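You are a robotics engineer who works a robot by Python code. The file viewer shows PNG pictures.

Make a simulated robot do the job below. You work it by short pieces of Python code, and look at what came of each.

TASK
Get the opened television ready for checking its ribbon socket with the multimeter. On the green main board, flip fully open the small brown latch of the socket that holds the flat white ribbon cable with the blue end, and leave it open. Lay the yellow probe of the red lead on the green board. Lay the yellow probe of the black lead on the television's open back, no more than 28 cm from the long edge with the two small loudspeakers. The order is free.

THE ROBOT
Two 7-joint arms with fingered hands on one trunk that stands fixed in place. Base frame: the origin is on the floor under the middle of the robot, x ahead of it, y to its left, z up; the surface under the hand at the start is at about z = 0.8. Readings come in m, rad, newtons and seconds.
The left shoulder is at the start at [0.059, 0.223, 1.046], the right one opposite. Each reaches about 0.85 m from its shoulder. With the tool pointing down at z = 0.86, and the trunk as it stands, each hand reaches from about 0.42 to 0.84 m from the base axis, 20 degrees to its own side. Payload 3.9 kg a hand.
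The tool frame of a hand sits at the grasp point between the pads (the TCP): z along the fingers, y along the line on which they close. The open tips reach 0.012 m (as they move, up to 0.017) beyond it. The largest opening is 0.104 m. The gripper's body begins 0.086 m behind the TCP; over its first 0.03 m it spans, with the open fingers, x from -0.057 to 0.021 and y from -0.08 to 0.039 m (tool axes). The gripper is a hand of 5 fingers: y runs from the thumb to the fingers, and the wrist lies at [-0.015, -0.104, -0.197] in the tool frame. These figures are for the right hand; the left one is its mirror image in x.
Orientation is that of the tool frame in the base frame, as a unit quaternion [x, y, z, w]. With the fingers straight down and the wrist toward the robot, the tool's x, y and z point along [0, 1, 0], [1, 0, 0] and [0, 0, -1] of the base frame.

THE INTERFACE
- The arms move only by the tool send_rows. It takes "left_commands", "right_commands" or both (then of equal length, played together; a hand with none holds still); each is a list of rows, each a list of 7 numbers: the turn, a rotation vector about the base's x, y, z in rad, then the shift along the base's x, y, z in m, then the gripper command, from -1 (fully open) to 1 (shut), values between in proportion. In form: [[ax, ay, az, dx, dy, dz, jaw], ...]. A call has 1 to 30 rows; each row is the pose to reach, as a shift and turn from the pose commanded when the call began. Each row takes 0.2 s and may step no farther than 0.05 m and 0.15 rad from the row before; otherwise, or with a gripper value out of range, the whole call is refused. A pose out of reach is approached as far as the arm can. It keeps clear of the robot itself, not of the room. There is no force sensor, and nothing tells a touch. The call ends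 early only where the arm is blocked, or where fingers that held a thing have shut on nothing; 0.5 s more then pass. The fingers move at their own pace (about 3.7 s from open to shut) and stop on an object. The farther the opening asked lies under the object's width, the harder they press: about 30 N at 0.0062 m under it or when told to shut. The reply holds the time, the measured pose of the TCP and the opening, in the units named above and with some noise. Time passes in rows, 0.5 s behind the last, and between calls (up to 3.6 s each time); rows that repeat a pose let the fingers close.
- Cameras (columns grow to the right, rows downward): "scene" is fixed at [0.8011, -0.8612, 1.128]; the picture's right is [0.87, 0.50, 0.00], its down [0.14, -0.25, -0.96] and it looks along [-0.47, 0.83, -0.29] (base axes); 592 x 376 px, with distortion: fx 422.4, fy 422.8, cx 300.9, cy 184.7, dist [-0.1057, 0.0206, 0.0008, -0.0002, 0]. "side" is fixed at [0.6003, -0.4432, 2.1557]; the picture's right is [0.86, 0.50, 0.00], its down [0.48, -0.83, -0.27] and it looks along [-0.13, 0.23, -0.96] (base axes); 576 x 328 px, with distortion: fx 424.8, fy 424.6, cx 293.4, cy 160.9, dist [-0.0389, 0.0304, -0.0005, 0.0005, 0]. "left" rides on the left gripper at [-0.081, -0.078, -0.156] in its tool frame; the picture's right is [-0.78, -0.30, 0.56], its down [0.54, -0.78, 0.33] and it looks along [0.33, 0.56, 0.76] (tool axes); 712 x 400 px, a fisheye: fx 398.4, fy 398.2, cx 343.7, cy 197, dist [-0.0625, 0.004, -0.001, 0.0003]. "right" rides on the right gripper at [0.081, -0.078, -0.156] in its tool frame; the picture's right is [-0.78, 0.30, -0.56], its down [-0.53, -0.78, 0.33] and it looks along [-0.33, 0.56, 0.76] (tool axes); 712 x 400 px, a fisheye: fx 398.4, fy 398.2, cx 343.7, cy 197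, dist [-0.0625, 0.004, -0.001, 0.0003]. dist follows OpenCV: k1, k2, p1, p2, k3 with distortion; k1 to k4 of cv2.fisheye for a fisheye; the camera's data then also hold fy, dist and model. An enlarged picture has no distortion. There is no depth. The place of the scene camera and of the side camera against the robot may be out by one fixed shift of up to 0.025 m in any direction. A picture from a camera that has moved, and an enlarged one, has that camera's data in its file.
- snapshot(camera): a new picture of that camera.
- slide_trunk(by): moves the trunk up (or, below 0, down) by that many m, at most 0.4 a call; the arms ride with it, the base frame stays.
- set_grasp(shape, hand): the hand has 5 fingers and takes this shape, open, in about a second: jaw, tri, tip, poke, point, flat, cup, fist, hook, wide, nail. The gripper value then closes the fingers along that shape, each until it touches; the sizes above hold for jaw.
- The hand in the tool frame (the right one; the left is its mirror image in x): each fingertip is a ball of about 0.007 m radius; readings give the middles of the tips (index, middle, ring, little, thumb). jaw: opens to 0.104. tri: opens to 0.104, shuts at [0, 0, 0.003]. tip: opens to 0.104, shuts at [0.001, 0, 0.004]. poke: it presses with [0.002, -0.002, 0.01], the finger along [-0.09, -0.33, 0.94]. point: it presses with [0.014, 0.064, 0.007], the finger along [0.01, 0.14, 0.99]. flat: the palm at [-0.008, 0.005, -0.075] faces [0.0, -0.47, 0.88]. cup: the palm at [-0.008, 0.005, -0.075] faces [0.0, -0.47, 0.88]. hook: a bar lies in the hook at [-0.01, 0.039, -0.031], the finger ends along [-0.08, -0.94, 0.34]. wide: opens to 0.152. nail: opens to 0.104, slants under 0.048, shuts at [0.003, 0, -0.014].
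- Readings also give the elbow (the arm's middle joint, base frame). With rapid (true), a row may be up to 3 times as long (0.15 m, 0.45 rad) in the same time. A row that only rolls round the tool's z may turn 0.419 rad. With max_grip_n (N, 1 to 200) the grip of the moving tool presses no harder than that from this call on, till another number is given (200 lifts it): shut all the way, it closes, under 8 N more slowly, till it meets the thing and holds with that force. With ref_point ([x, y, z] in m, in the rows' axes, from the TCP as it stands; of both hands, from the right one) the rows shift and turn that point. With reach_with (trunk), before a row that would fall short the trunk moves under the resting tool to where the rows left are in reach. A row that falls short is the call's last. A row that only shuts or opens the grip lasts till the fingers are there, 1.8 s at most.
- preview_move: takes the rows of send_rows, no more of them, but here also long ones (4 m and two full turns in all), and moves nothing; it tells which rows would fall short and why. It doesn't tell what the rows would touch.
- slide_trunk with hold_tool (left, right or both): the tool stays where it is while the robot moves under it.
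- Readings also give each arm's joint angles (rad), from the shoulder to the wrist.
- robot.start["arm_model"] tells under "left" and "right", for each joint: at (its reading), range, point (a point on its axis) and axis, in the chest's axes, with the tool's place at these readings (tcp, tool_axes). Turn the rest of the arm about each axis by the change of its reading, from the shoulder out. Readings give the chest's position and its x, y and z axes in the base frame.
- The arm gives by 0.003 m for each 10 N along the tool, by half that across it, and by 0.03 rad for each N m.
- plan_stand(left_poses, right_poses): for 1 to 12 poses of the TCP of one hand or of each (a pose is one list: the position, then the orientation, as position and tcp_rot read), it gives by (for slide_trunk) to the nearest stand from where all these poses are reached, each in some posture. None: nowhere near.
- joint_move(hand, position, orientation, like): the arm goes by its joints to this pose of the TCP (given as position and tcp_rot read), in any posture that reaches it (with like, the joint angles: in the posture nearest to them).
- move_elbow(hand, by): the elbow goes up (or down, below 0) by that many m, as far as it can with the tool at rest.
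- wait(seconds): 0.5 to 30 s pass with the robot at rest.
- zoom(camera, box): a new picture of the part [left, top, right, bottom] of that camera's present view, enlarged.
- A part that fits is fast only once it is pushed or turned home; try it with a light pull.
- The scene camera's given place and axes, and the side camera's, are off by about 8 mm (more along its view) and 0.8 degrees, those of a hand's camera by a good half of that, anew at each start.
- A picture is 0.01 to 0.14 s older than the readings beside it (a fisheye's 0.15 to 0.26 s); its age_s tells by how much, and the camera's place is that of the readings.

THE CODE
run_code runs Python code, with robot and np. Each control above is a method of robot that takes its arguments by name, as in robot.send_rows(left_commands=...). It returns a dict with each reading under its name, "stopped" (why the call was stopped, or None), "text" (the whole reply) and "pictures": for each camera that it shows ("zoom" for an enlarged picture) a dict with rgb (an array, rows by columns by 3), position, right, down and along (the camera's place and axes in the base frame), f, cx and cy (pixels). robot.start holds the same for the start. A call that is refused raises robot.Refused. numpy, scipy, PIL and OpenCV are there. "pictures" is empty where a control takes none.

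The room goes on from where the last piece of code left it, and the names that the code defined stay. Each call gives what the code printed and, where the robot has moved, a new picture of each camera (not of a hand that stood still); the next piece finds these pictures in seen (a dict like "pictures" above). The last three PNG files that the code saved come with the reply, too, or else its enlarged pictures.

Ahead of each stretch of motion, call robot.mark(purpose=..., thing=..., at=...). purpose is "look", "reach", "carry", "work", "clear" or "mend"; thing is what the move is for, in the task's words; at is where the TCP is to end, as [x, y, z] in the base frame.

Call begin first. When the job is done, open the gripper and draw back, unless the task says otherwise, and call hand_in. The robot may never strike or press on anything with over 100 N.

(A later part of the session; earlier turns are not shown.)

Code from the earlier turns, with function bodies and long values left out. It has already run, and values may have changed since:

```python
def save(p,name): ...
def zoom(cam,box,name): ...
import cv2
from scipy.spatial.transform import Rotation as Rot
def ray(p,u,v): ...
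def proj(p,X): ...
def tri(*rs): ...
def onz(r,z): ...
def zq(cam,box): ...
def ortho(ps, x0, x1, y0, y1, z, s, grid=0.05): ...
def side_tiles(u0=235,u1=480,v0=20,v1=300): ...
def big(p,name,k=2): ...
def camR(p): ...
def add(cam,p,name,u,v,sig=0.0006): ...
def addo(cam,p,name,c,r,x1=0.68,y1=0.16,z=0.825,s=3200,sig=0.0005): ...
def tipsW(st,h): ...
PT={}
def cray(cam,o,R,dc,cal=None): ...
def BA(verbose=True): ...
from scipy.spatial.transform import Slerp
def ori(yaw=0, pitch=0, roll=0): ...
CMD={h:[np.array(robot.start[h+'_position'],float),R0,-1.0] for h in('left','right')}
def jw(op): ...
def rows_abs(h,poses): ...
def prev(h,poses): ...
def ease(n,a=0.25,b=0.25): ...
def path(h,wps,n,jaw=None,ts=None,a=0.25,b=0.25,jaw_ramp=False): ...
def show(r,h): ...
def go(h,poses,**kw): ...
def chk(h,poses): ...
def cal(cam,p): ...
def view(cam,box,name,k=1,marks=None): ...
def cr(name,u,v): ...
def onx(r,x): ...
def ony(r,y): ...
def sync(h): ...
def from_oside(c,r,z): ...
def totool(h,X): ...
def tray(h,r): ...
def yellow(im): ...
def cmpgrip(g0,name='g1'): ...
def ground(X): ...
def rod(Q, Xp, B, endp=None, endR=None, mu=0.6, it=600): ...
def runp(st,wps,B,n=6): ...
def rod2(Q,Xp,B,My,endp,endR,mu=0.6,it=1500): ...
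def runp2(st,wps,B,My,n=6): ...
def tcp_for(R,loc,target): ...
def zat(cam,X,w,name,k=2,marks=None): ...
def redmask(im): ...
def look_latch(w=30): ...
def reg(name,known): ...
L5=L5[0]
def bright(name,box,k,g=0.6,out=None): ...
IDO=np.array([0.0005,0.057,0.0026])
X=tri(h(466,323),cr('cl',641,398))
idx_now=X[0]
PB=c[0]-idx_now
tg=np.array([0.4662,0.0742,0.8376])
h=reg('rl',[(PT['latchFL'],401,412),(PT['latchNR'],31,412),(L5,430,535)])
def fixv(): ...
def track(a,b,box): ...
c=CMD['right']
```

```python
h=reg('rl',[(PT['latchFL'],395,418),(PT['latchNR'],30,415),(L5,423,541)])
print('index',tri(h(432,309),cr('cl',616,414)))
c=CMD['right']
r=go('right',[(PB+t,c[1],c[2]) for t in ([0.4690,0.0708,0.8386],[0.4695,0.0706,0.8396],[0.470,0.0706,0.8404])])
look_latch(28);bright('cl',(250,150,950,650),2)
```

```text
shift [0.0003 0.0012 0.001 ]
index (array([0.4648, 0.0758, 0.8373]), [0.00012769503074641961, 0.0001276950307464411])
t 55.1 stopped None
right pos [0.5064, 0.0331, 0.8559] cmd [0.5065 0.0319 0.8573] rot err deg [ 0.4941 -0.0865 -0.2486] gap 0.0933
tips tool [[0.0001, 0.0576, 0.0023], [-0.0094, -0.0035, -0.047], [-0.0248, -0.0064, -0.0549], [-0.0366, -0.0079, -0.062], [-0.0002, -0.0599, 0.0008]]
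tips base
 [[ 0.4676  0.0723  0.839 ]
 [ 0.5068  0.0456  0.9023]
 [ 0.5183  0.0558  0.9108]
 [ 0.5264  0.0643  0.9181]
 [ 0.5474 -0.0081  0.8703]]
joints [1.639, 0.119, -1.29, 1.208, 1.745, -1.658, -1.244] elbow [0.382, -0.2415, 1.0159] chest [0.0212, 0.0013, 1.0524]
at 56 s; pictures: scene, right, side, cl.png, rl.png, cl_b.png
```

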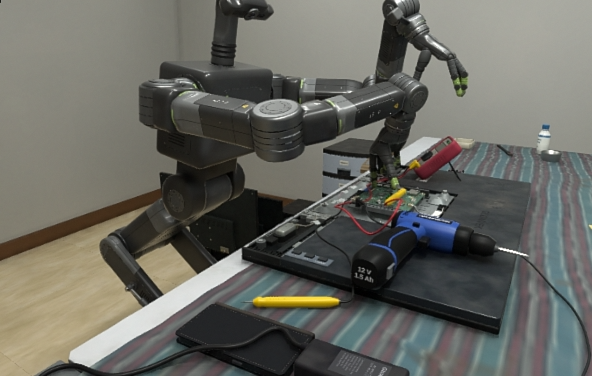

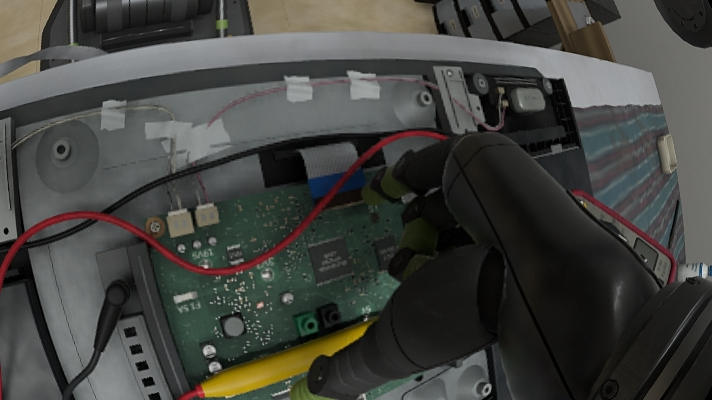

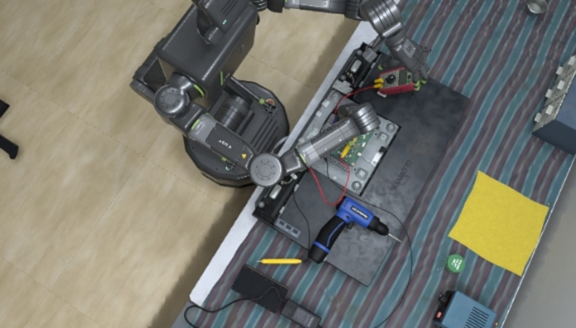

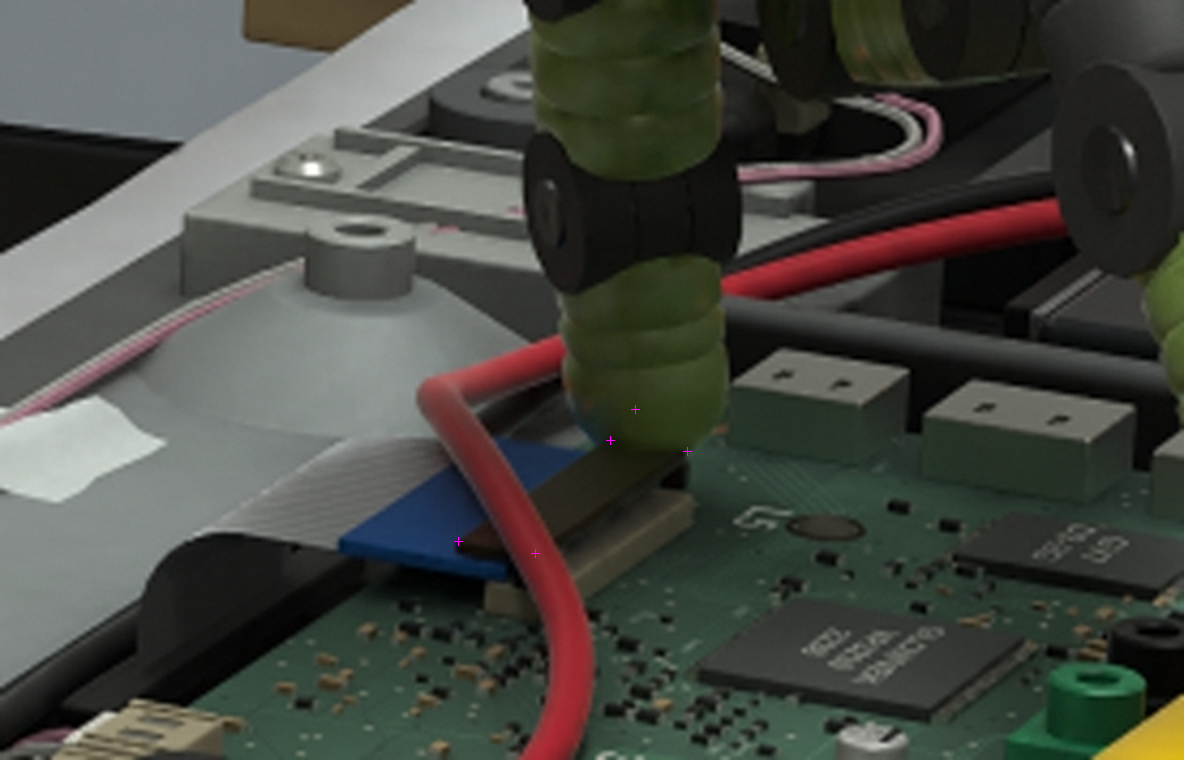

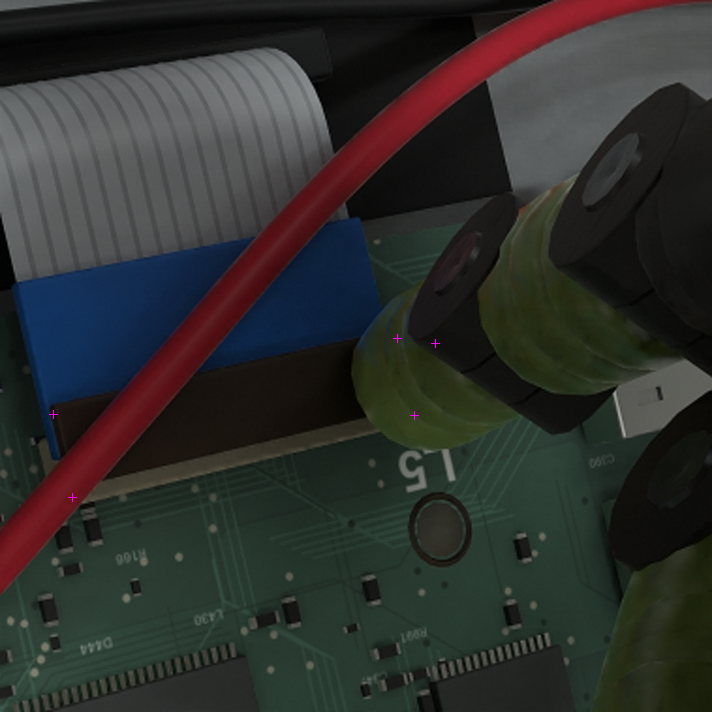

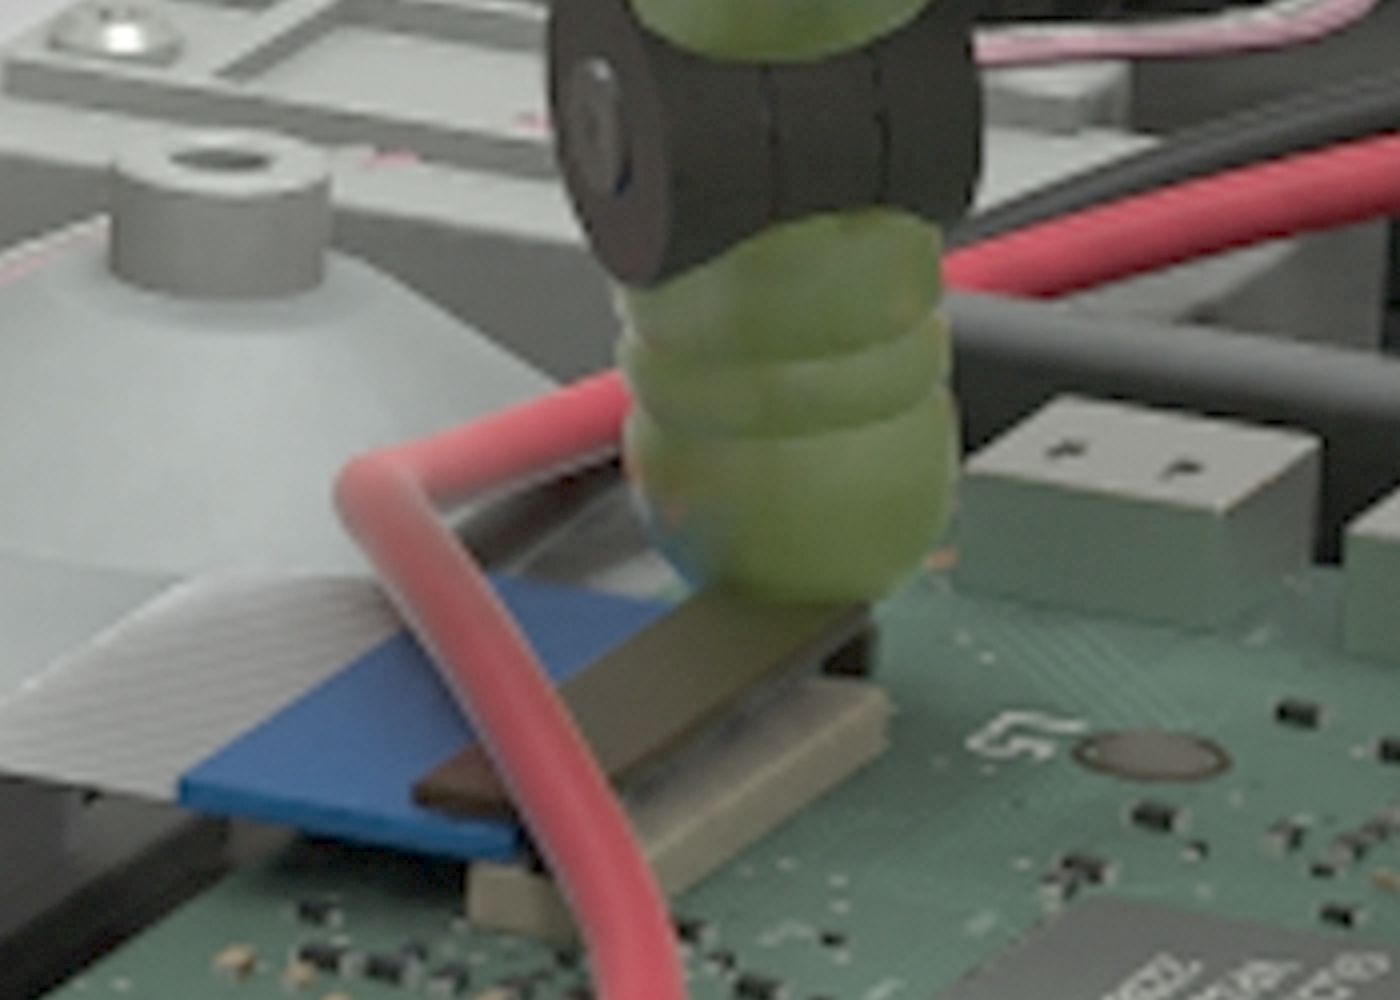

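```python
zat('right',[0.469,0.038,0.834],40,'r13',1);bright('r13',(100,100,612,612),2,0.5)
zat('scene',[0.469,0.045,0.835],20,'c19',2);bright('c19',(380,240,830,500),3,0.55)
zat('left',[0.469,0.05,0.835],40,'l4',1);
```

```text
at 60 s; pictures: c19.png, c19_b.png, l4.png
```

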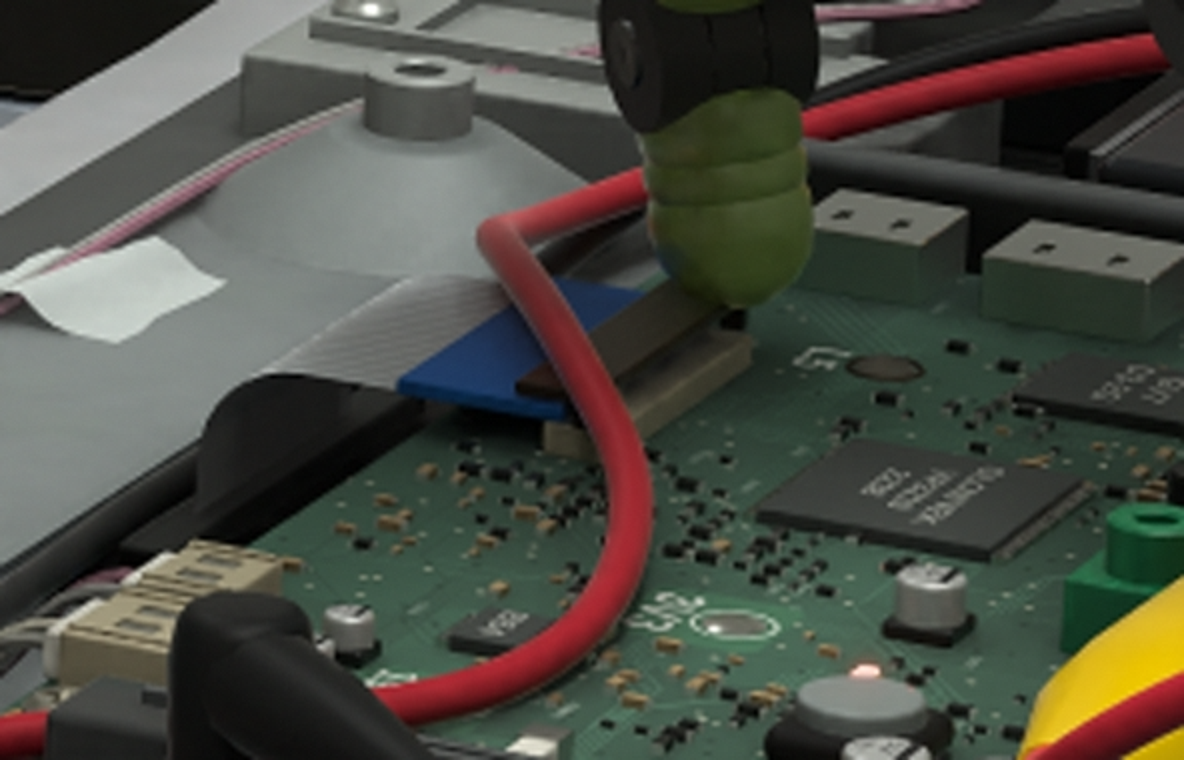

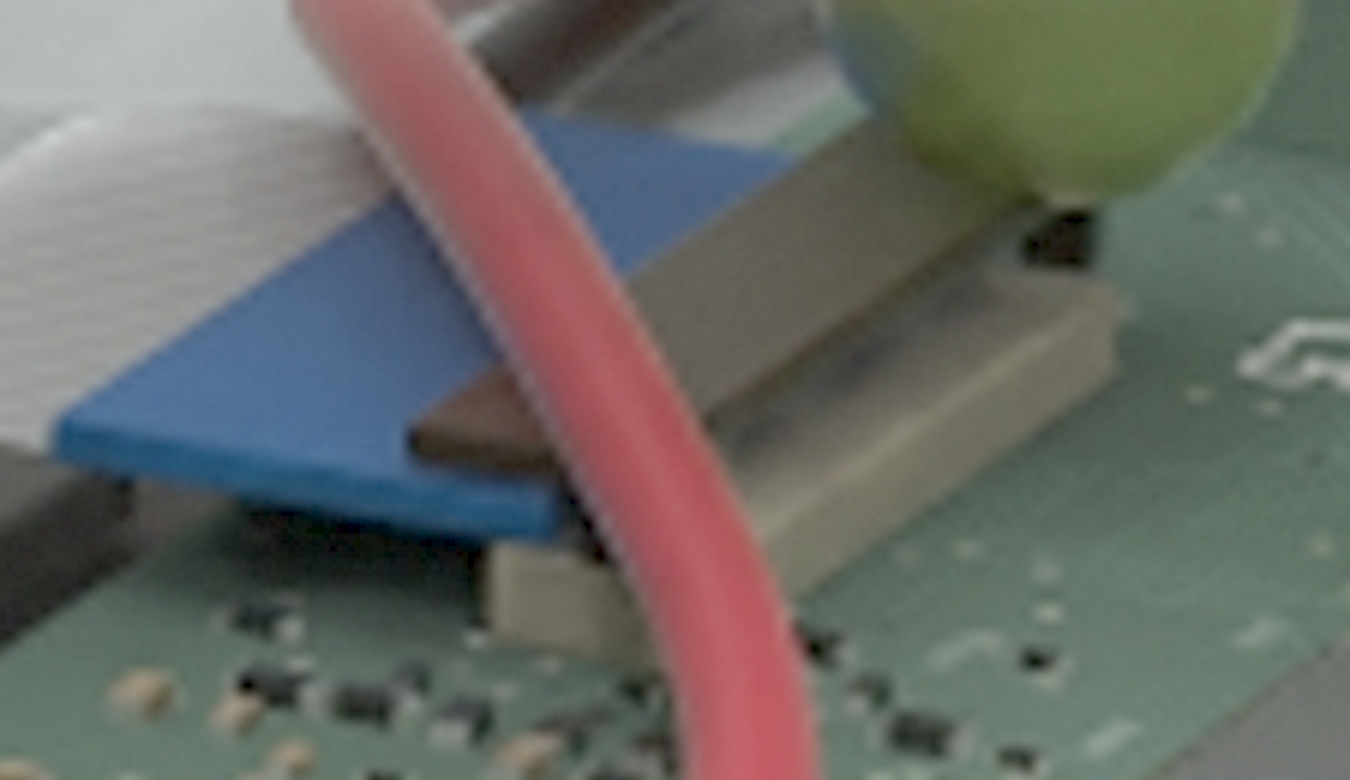

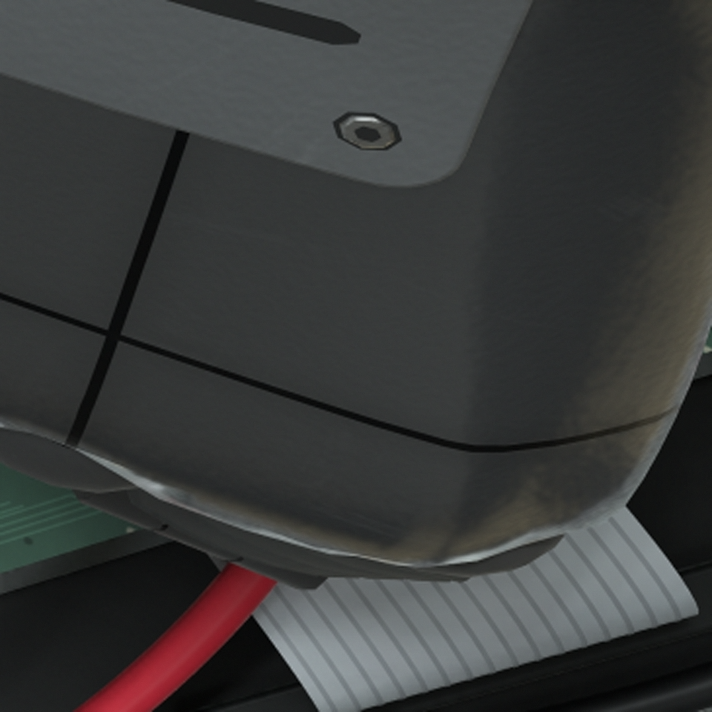

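View /workdir/runs/start0/r13_b.png

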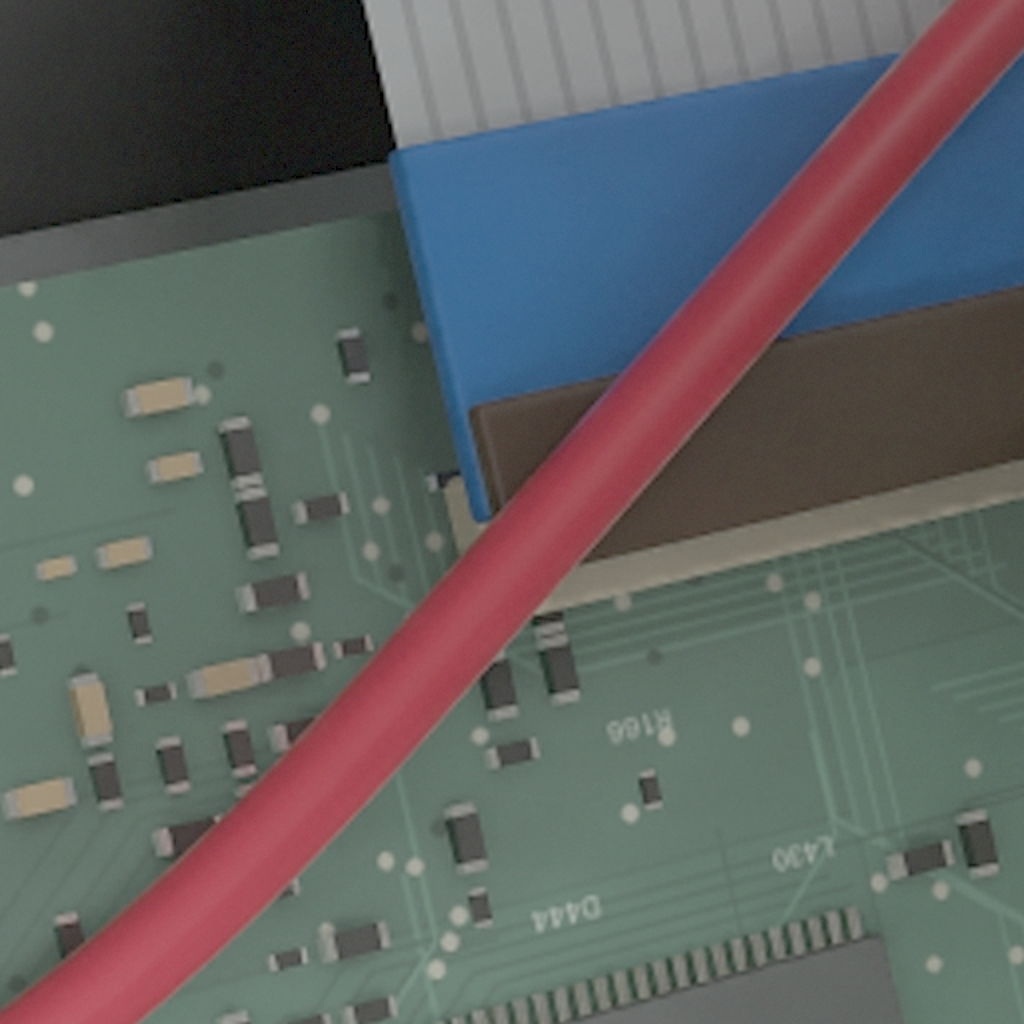

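```python
c=CMD['right'];Rl=ori(137,1,0);IDN=np.array([0.002,0.0215,-0.0132])
OFFN=np.array([0.0018,-0.0005,0.0012])
goal=np.array([0.4578,0.0705,0.8475]);P=tcp_for(Rl,IDN,goal)-OFFN
start=c[0]+c[1].apply(IDO)+OFFN
n=16;ps=[];sl=Slerp([0,1],Rot.concatenate([c[1],Rl]))
for i in range(1,n+1):
    s=np.clip(i/(n-2),0,1);op=0.104+(0.028-0.104)*s
    Rr=sl(i/n);locy=0.057+(0.0215-0.057)*s
    xy=start+(goal-start)*s
    p=tcp_for(Rr,[0.001,locy,0.0026],[xy[0],xy[1],0.851])-OFFN
    if i==1: p[2]-=0.003
    w={n-2:0.25,n-1:0.7,n:1.0}.get(i,0);p=p*(1-w)+P*w
    ps.append((p,Rr,jw(op)))
for p in ps: print(p[0],round(p[2],2))
robot.mark(purpose='mend',thing='small brown latch of the ribbon socket',at=[float(x) for x in P+[0,0,-0.007]])
r=go('right',ps,max_grip_n=15)
look_latch(28);bright('cl',(250,150,950,650),2)
```

```text
[0.5045 0.034  0.8626] -0.9
[0.5022 0.0357 0.8642] -0.79
[0.4998 0.0375 0.8629] -0.69
[0.4974 0.0392 0.8617] -0.58
[0.495  0.041  0.8605] -0.48
[0.4926 0.0427 0.8594] -0.37
[0.4901 0.0445 0.8584] -0.27
[0.4876 0.0463 0.8575] -0.16
[0.4851 0.0481 0.8566] -0.06
[0.4826 0.0499 0.8558] 0.04
[0.48   0.0517 0.8551] 0.15
[0.4774 0.0535 0.8545] 0.25
[0.4748 0.0553 0.8539] 0.36
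[0.4725 0.0572 0.8484] 0.46
[0.473  0.0575 0.8394] 0.46
[0.4733 0.0576 0.8335] 0.46
t 64.0 stopped None
right pos [0.4742, 0.0575, 0.8324] cmd [0.4733 0.0576 0.8335] rot err deg [ 0.0683 -0.1589  0.1814] gap 0.0265
tips tool [[0.0024, 0.0173, -0.0134], [-0.0083, -0.004, -0.0473], [-0.0254, -0.0075, -0.0567], [-0.0364, -0.0079, -0.0633], [0.0024, -0.0203, -0.0151]]
tips base
 [[0.4597 0.0676 0.8455]
 [0.482  0.0614 0.8798]
 [0.4961 0.0716 0.8893]
 [0.5037 0.0795 0.8959]
 [0.4872 0.0421 0.8479]]
joints [1.511, 0.113, -1.213, 1.197, 1.841, -1.634, -1.304] elbow [0.3804, -0.2399, 0.9769] chest [0.0215, 0.0008, 1.0523]
at 64 s; pictures: scene, right, side, cl.png, rl.png, cl_b.png
```

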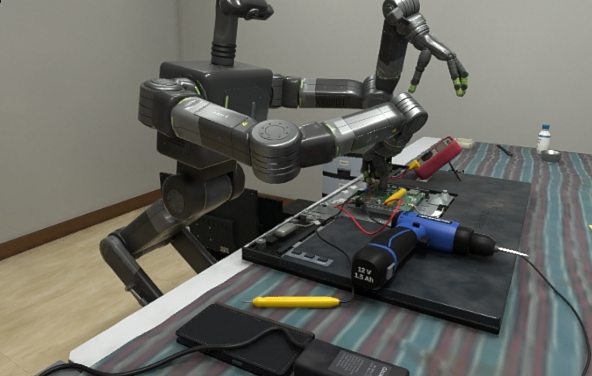

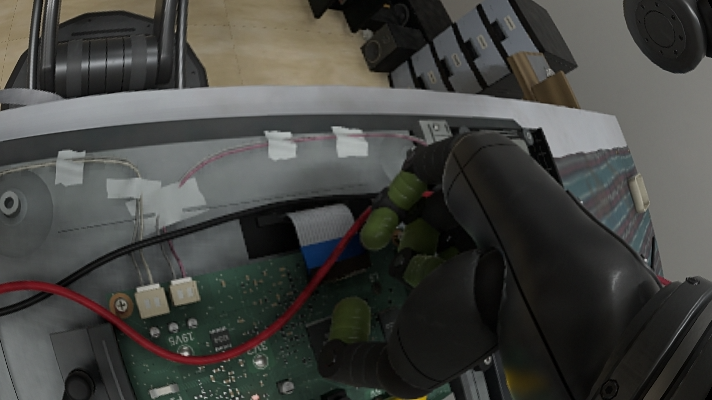

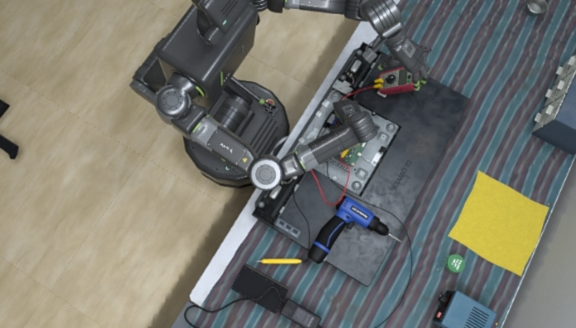

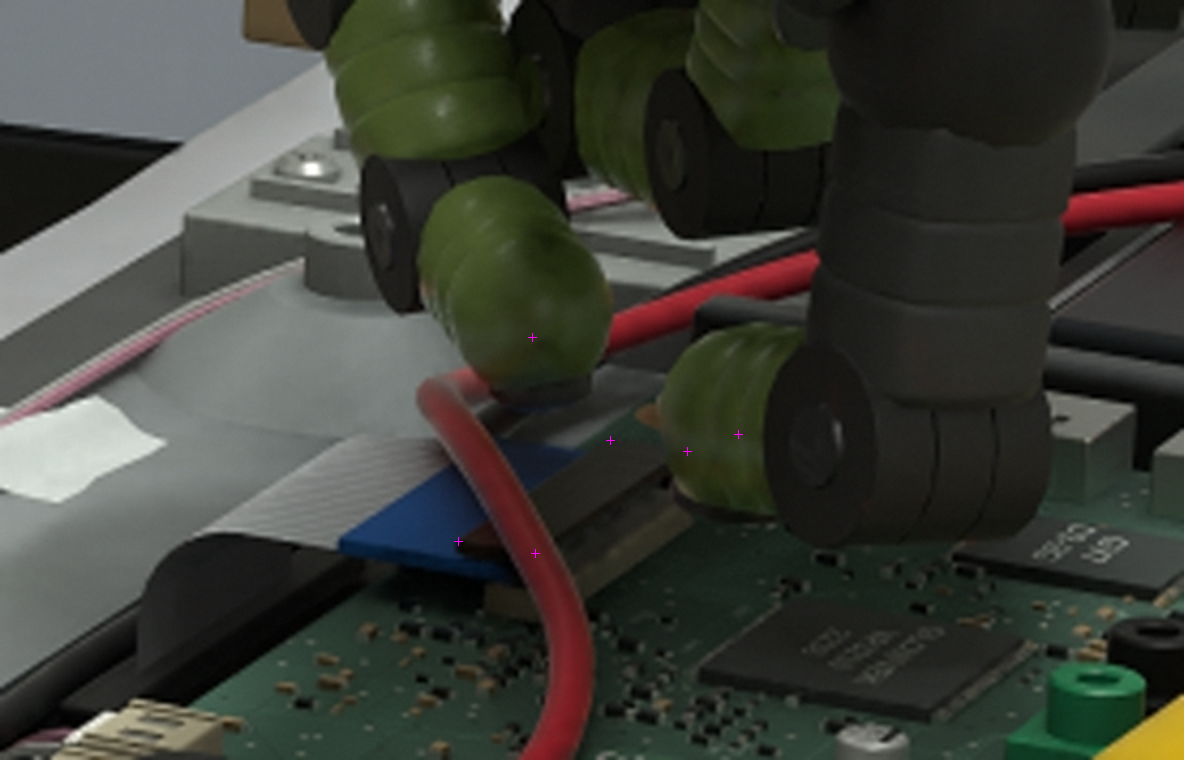

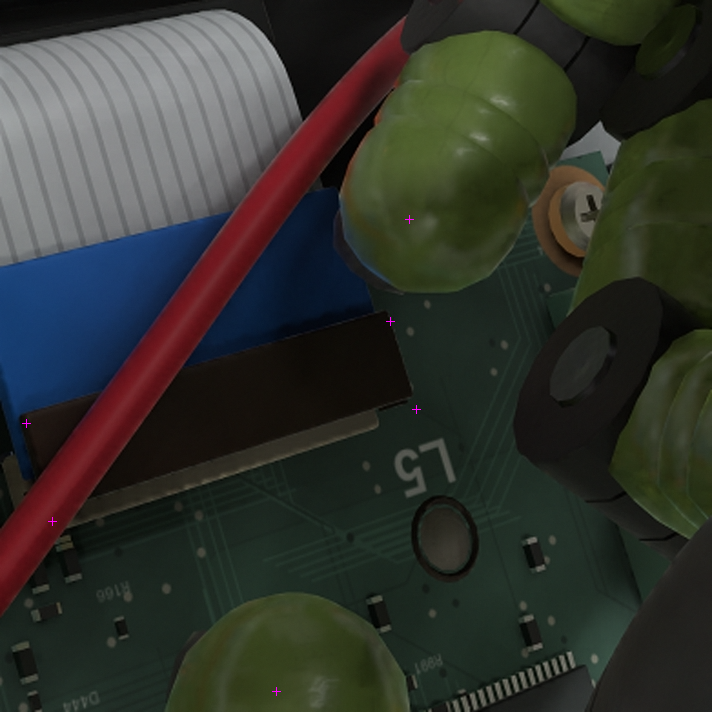

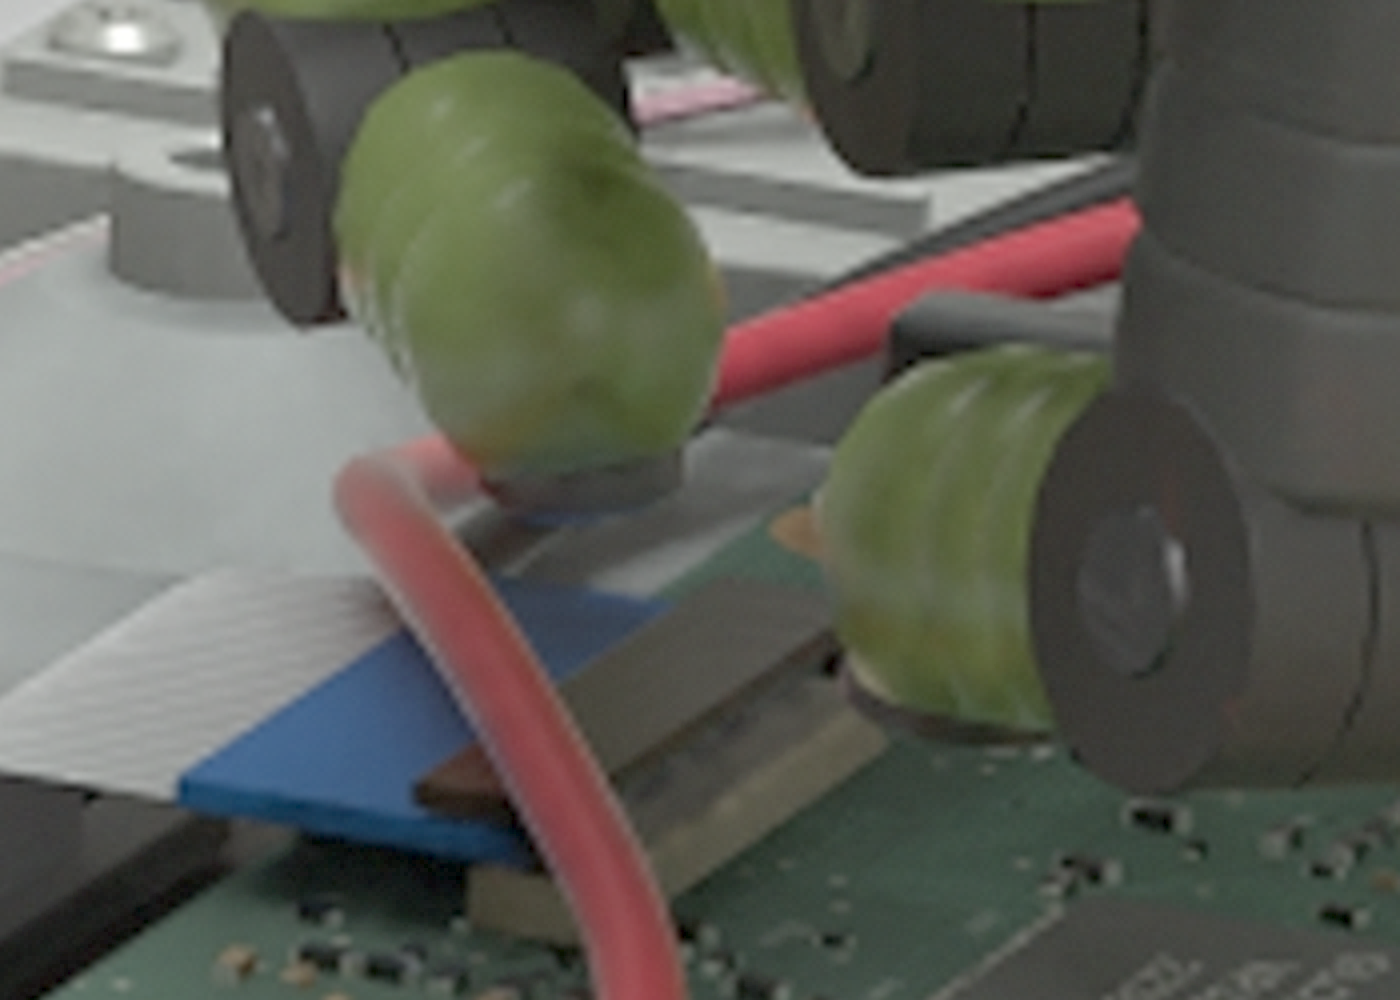

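```python
h=reg('rl',[(PT['latchNL'],387,311),(PT['latchFL'],412,393),(PT['latchNR'],20,416),(L5,445,538)])
X=tri(h(435,197),cr('cl',530,311));print('index',X);idx_now=X[0]
c=CMD['right'];PB=c[0]-idx_now
r=go('right',[(PB+t,c[1],c[2]) for t in ([0.4582,0.0695,0.8452],[0.4578,0.069,0.8432],[0.4577,0.0688,0.8414],[0.4577,0.0688,0.840])])
look_latch(28);bright('cl',(250,150,950,650),2)
```

```text
shift [ 0.0008  0.0004 -0.0004]
index (array([0.4593, 0.0687, 0.8476]), [0.0003247916924662856, 0.00032479169246621057])
t 65.2 stopped None
right pos [0.4722, 0.0584, 0.8276] cmd [0.4716 0.0577 0.8259] rot err deg [ 0.0222 -0.0529  0.2855] gap 0.0282
tips tool [[0.0026, 0.0207, -0.0138], [-0.0096, -0.0039, -0.0469], [-0.0254, -0.0073, -0.0552], [-0.0358, -0.0082, -0.0613], [0.0014, -0.0221, -0.0136]]
tips base
 [[0.455  0.0707 0.841 ]
 [0.4809 0.0633 0.8746]
 [0.494  0.0727 0.8829]
 [0.5017 0.0798 0.8891]
 [0.4873 0.0425 0.8416]]
joints [1.513, 0.119, -1.237, 1.197, 1.855, -1.616, -1.312] elbow [0.379, -0.2412, 0.9781] chest [0.0211, 0.0008, 1.0522]
at 65 s; pictures: scene, right, side, cl.png, rl.png, cl_b.png
```

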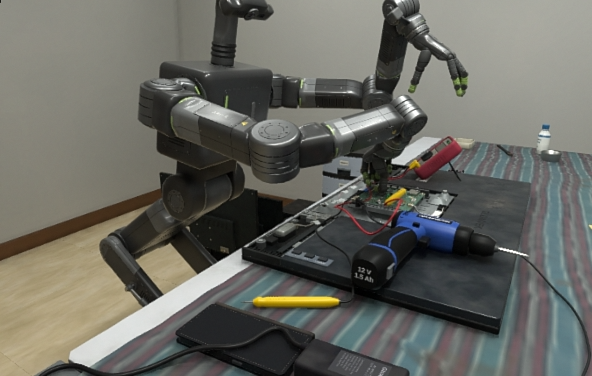

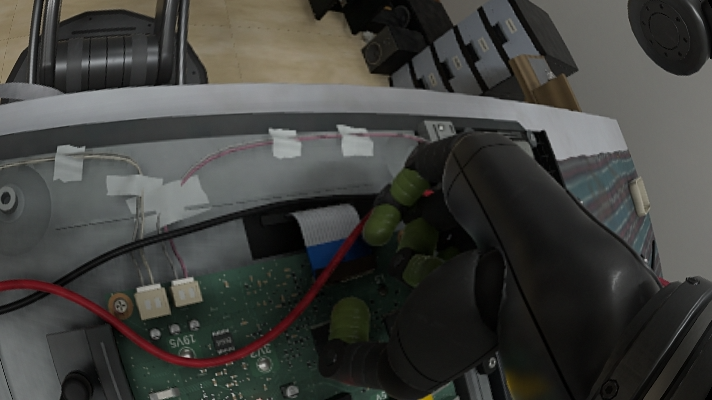

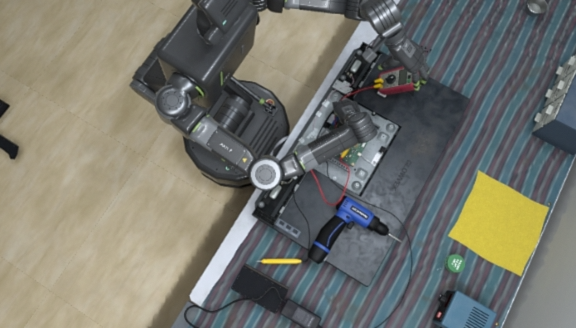

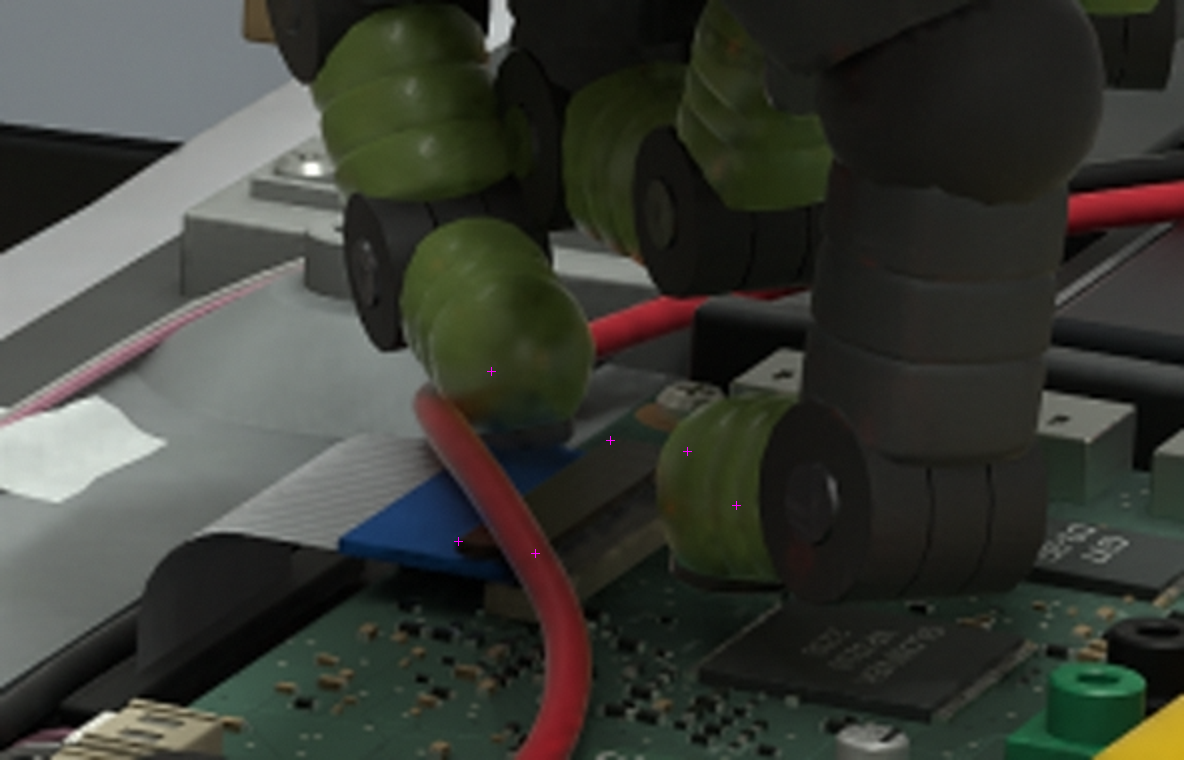

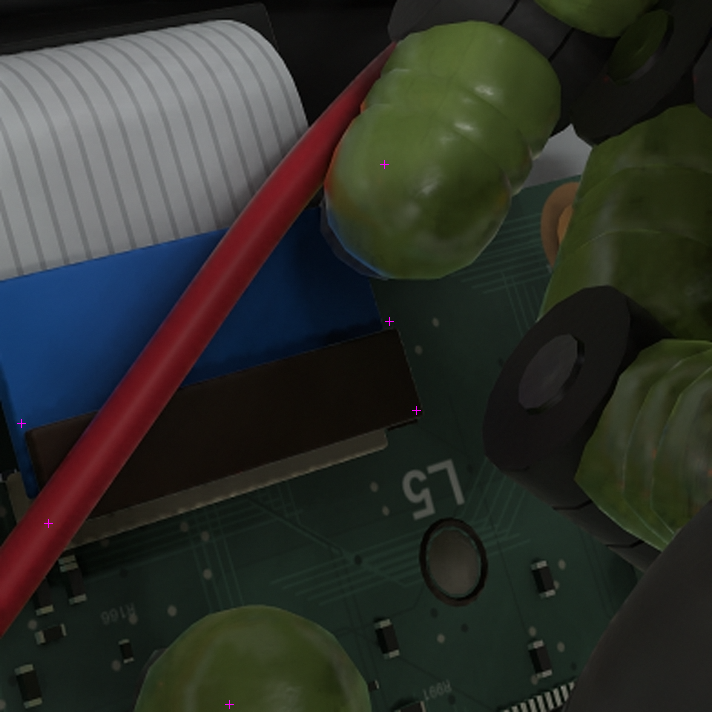

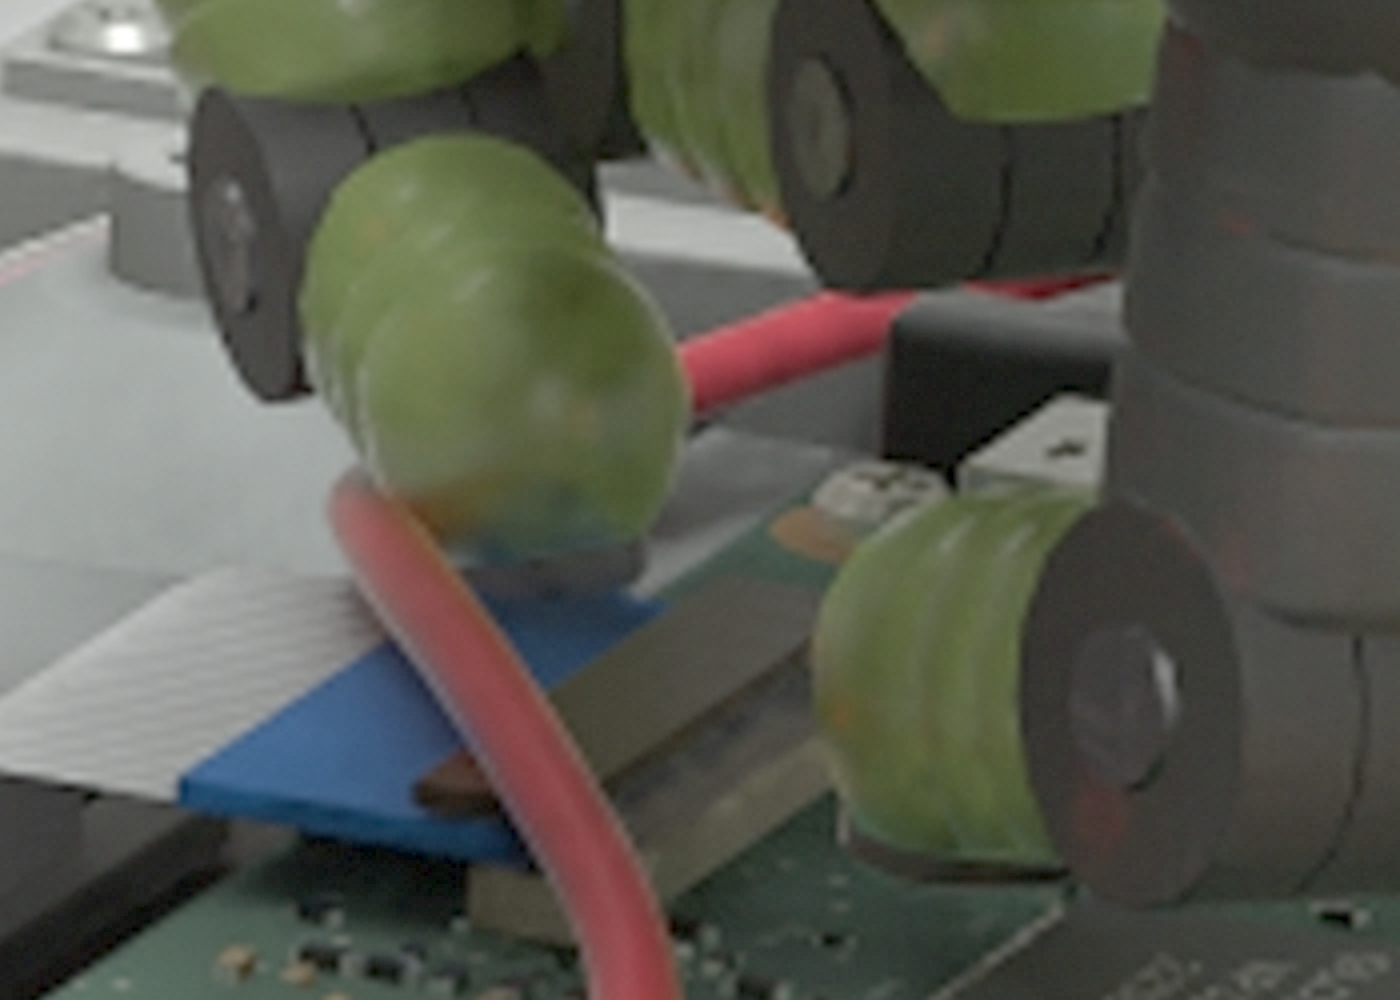

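```python
h=reg('rl',[(PT['latchNL'],398,328),(PT['latchFL'],423,412),(PT['latchNR'],26,432),(L5,453,562)])
X=tri(h(420,183),cr('cl',513,357));print('index',X)
c=CMD['right']
r=go('right',[(PB+t,c[1],c[2]) for t in ([0.4587,0.0686,0.840],[0.4597,0.0684,0.840],[0.4607,0.0682,0.840])])
look_latch(28);bright('cl',(250,150,950,650),2)
```

```text
shift [-0.0006  0.0002 -0.0007]
index (array([0.4566, 0.072 , 0.8422]), [0.00011081232904920207, 0.00011081232904938576])
t 66.1 stopped None
right pos [0.4752, 0.0584, 0.8281] cmd [0.4746 0.0571 0.8259] rot err deg [0.0816 0.0979 0.2849] gap 0.0282
tips tool [[0.0026, 0.0207, -0.0138], [-0.0096, -0.0039, -0.0469], [-0.0254, -0.0073, -0.0552], [-0.0358, -0.0082, -0.0613], [0.0014, -0.0221, -0.0136]]
tips base
 [[0.4581 0.0707 0.8416]
 [0.4841 0.0633 0.8751]
 [0.4972 0.0727 0.8834]
 [0.5048 0.0798 0.8895]
 [0.4903 0.0425 0.842 ]]
joints [1.515, 0.115, -1.236, 1.187, 1.855, -1.62, -1.321] elbow [0.3797, -0.2412, 0.9775] chest [0.0218, 0.0015, 1.052]
at 66 s; pictures: scene, side, cl.png, rl.png, cl_b.png
```

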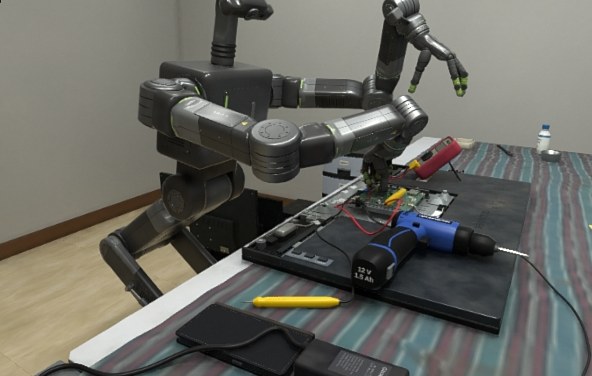

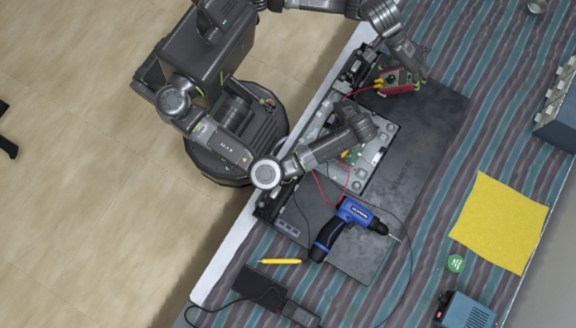

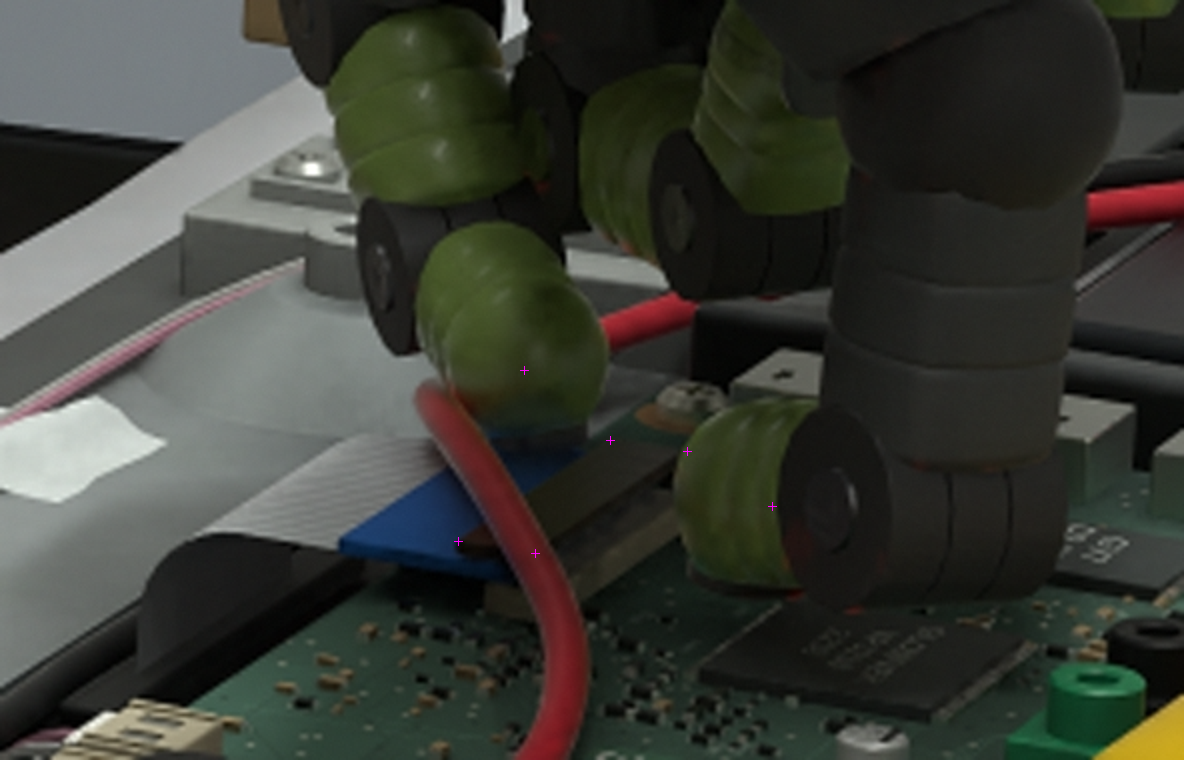

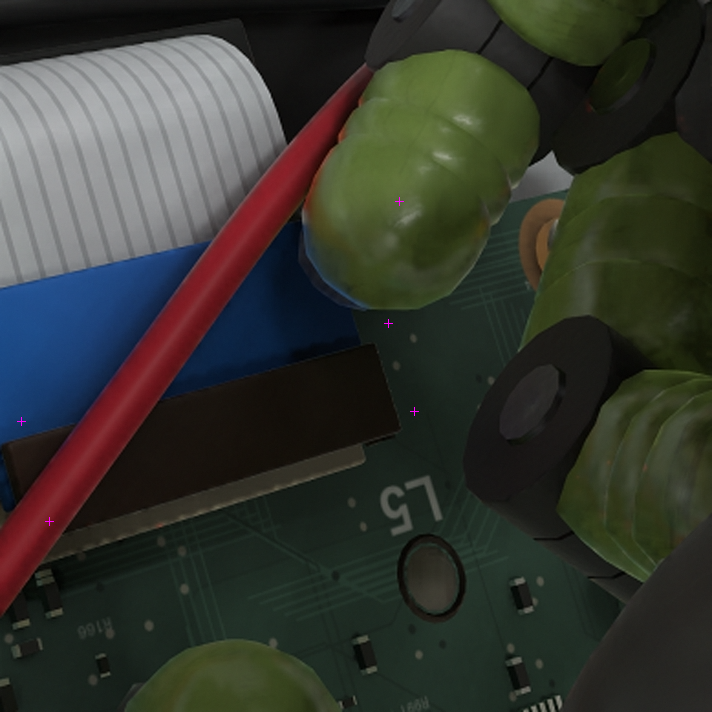

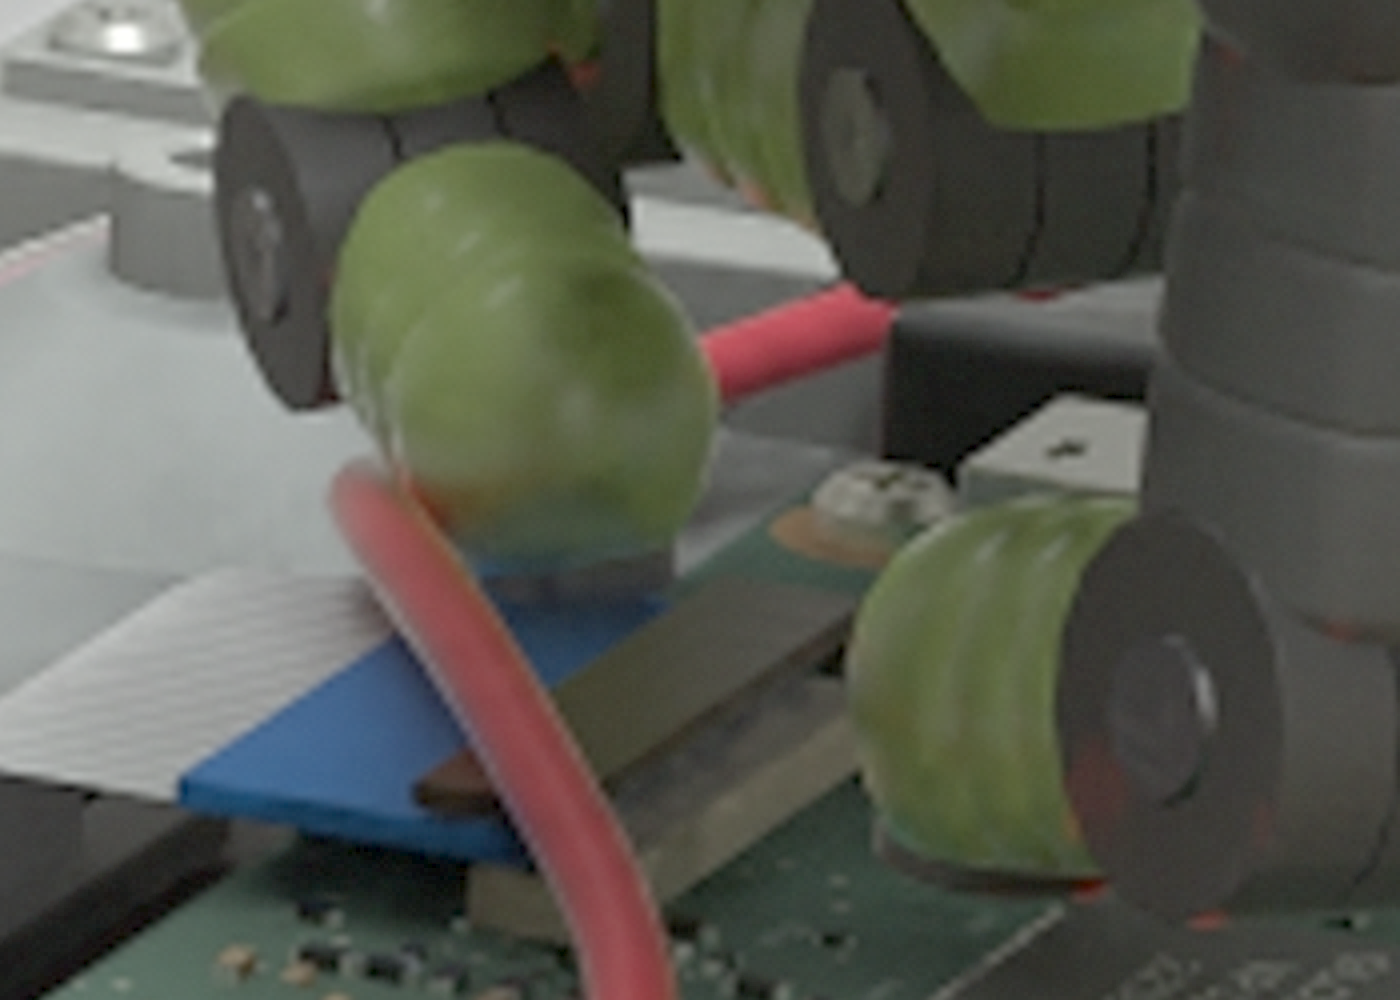

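```python
h=reg('rl',[(PT['latchNL'],375,344),(PT['latchFL'],400,428),(PT['latchNR'],3,445),(L5,432,578)])
X=tri(h(398,213),cr('cl',528,361));print('index',X)
c=CMD['right']
r=go('right',[(PB+t,c[1],c[2]) for t in ([0.4609,0.0665,0.8398],[0.4613,0.065,0.8396],[0.4622,0.0642,0.8394],[0.4632,0.064,0.8394],[0.464,0.064,0.8394])])
look_latch(28);bright('cl',(250,150,950,650),2)
```

```text
shift [-0.0012  0.0017  0.0004]
index (array([0.4578, 0.0719, 0.842 ]), [7.915507409237679e-05, 7.9155074092396e-05])
t 67.6 stopped None
right pos [0.4775, 0.0537, 0.8279] cmd [0.4779 0.0529 0.8253] rot err deg [0.337  0.0851 0.3916] gap 0.0293
tips tool [[0.0018, 0.0231, -0.0128], [-0.0096, -0.0039, -0.0469], [-0.0254, -0.0073, -0.0552], [-0.0358, -0.0082, -0.0613], [0.0014, -0.0221, -0.0136]]
tips base
 [[0.4591 0.0681 0.8404]
 [0.4863 0.0584 0.8749]
 [0.4994 0.0678 0.8833]
 [0.5071 0.0749 0.8894]
 [0.4927 0.0378 0.8418]]
joints [1.515, 0.119, -1.23, 1.176, 1.859, -1.628, -1.333] elbow [0.3788, -0.2408, 0.9803] chest [0.022, 0.0015, 1.052]
at 68 s; pictures: scene, right, side, cl.png, rl.png, cl_b.png
```

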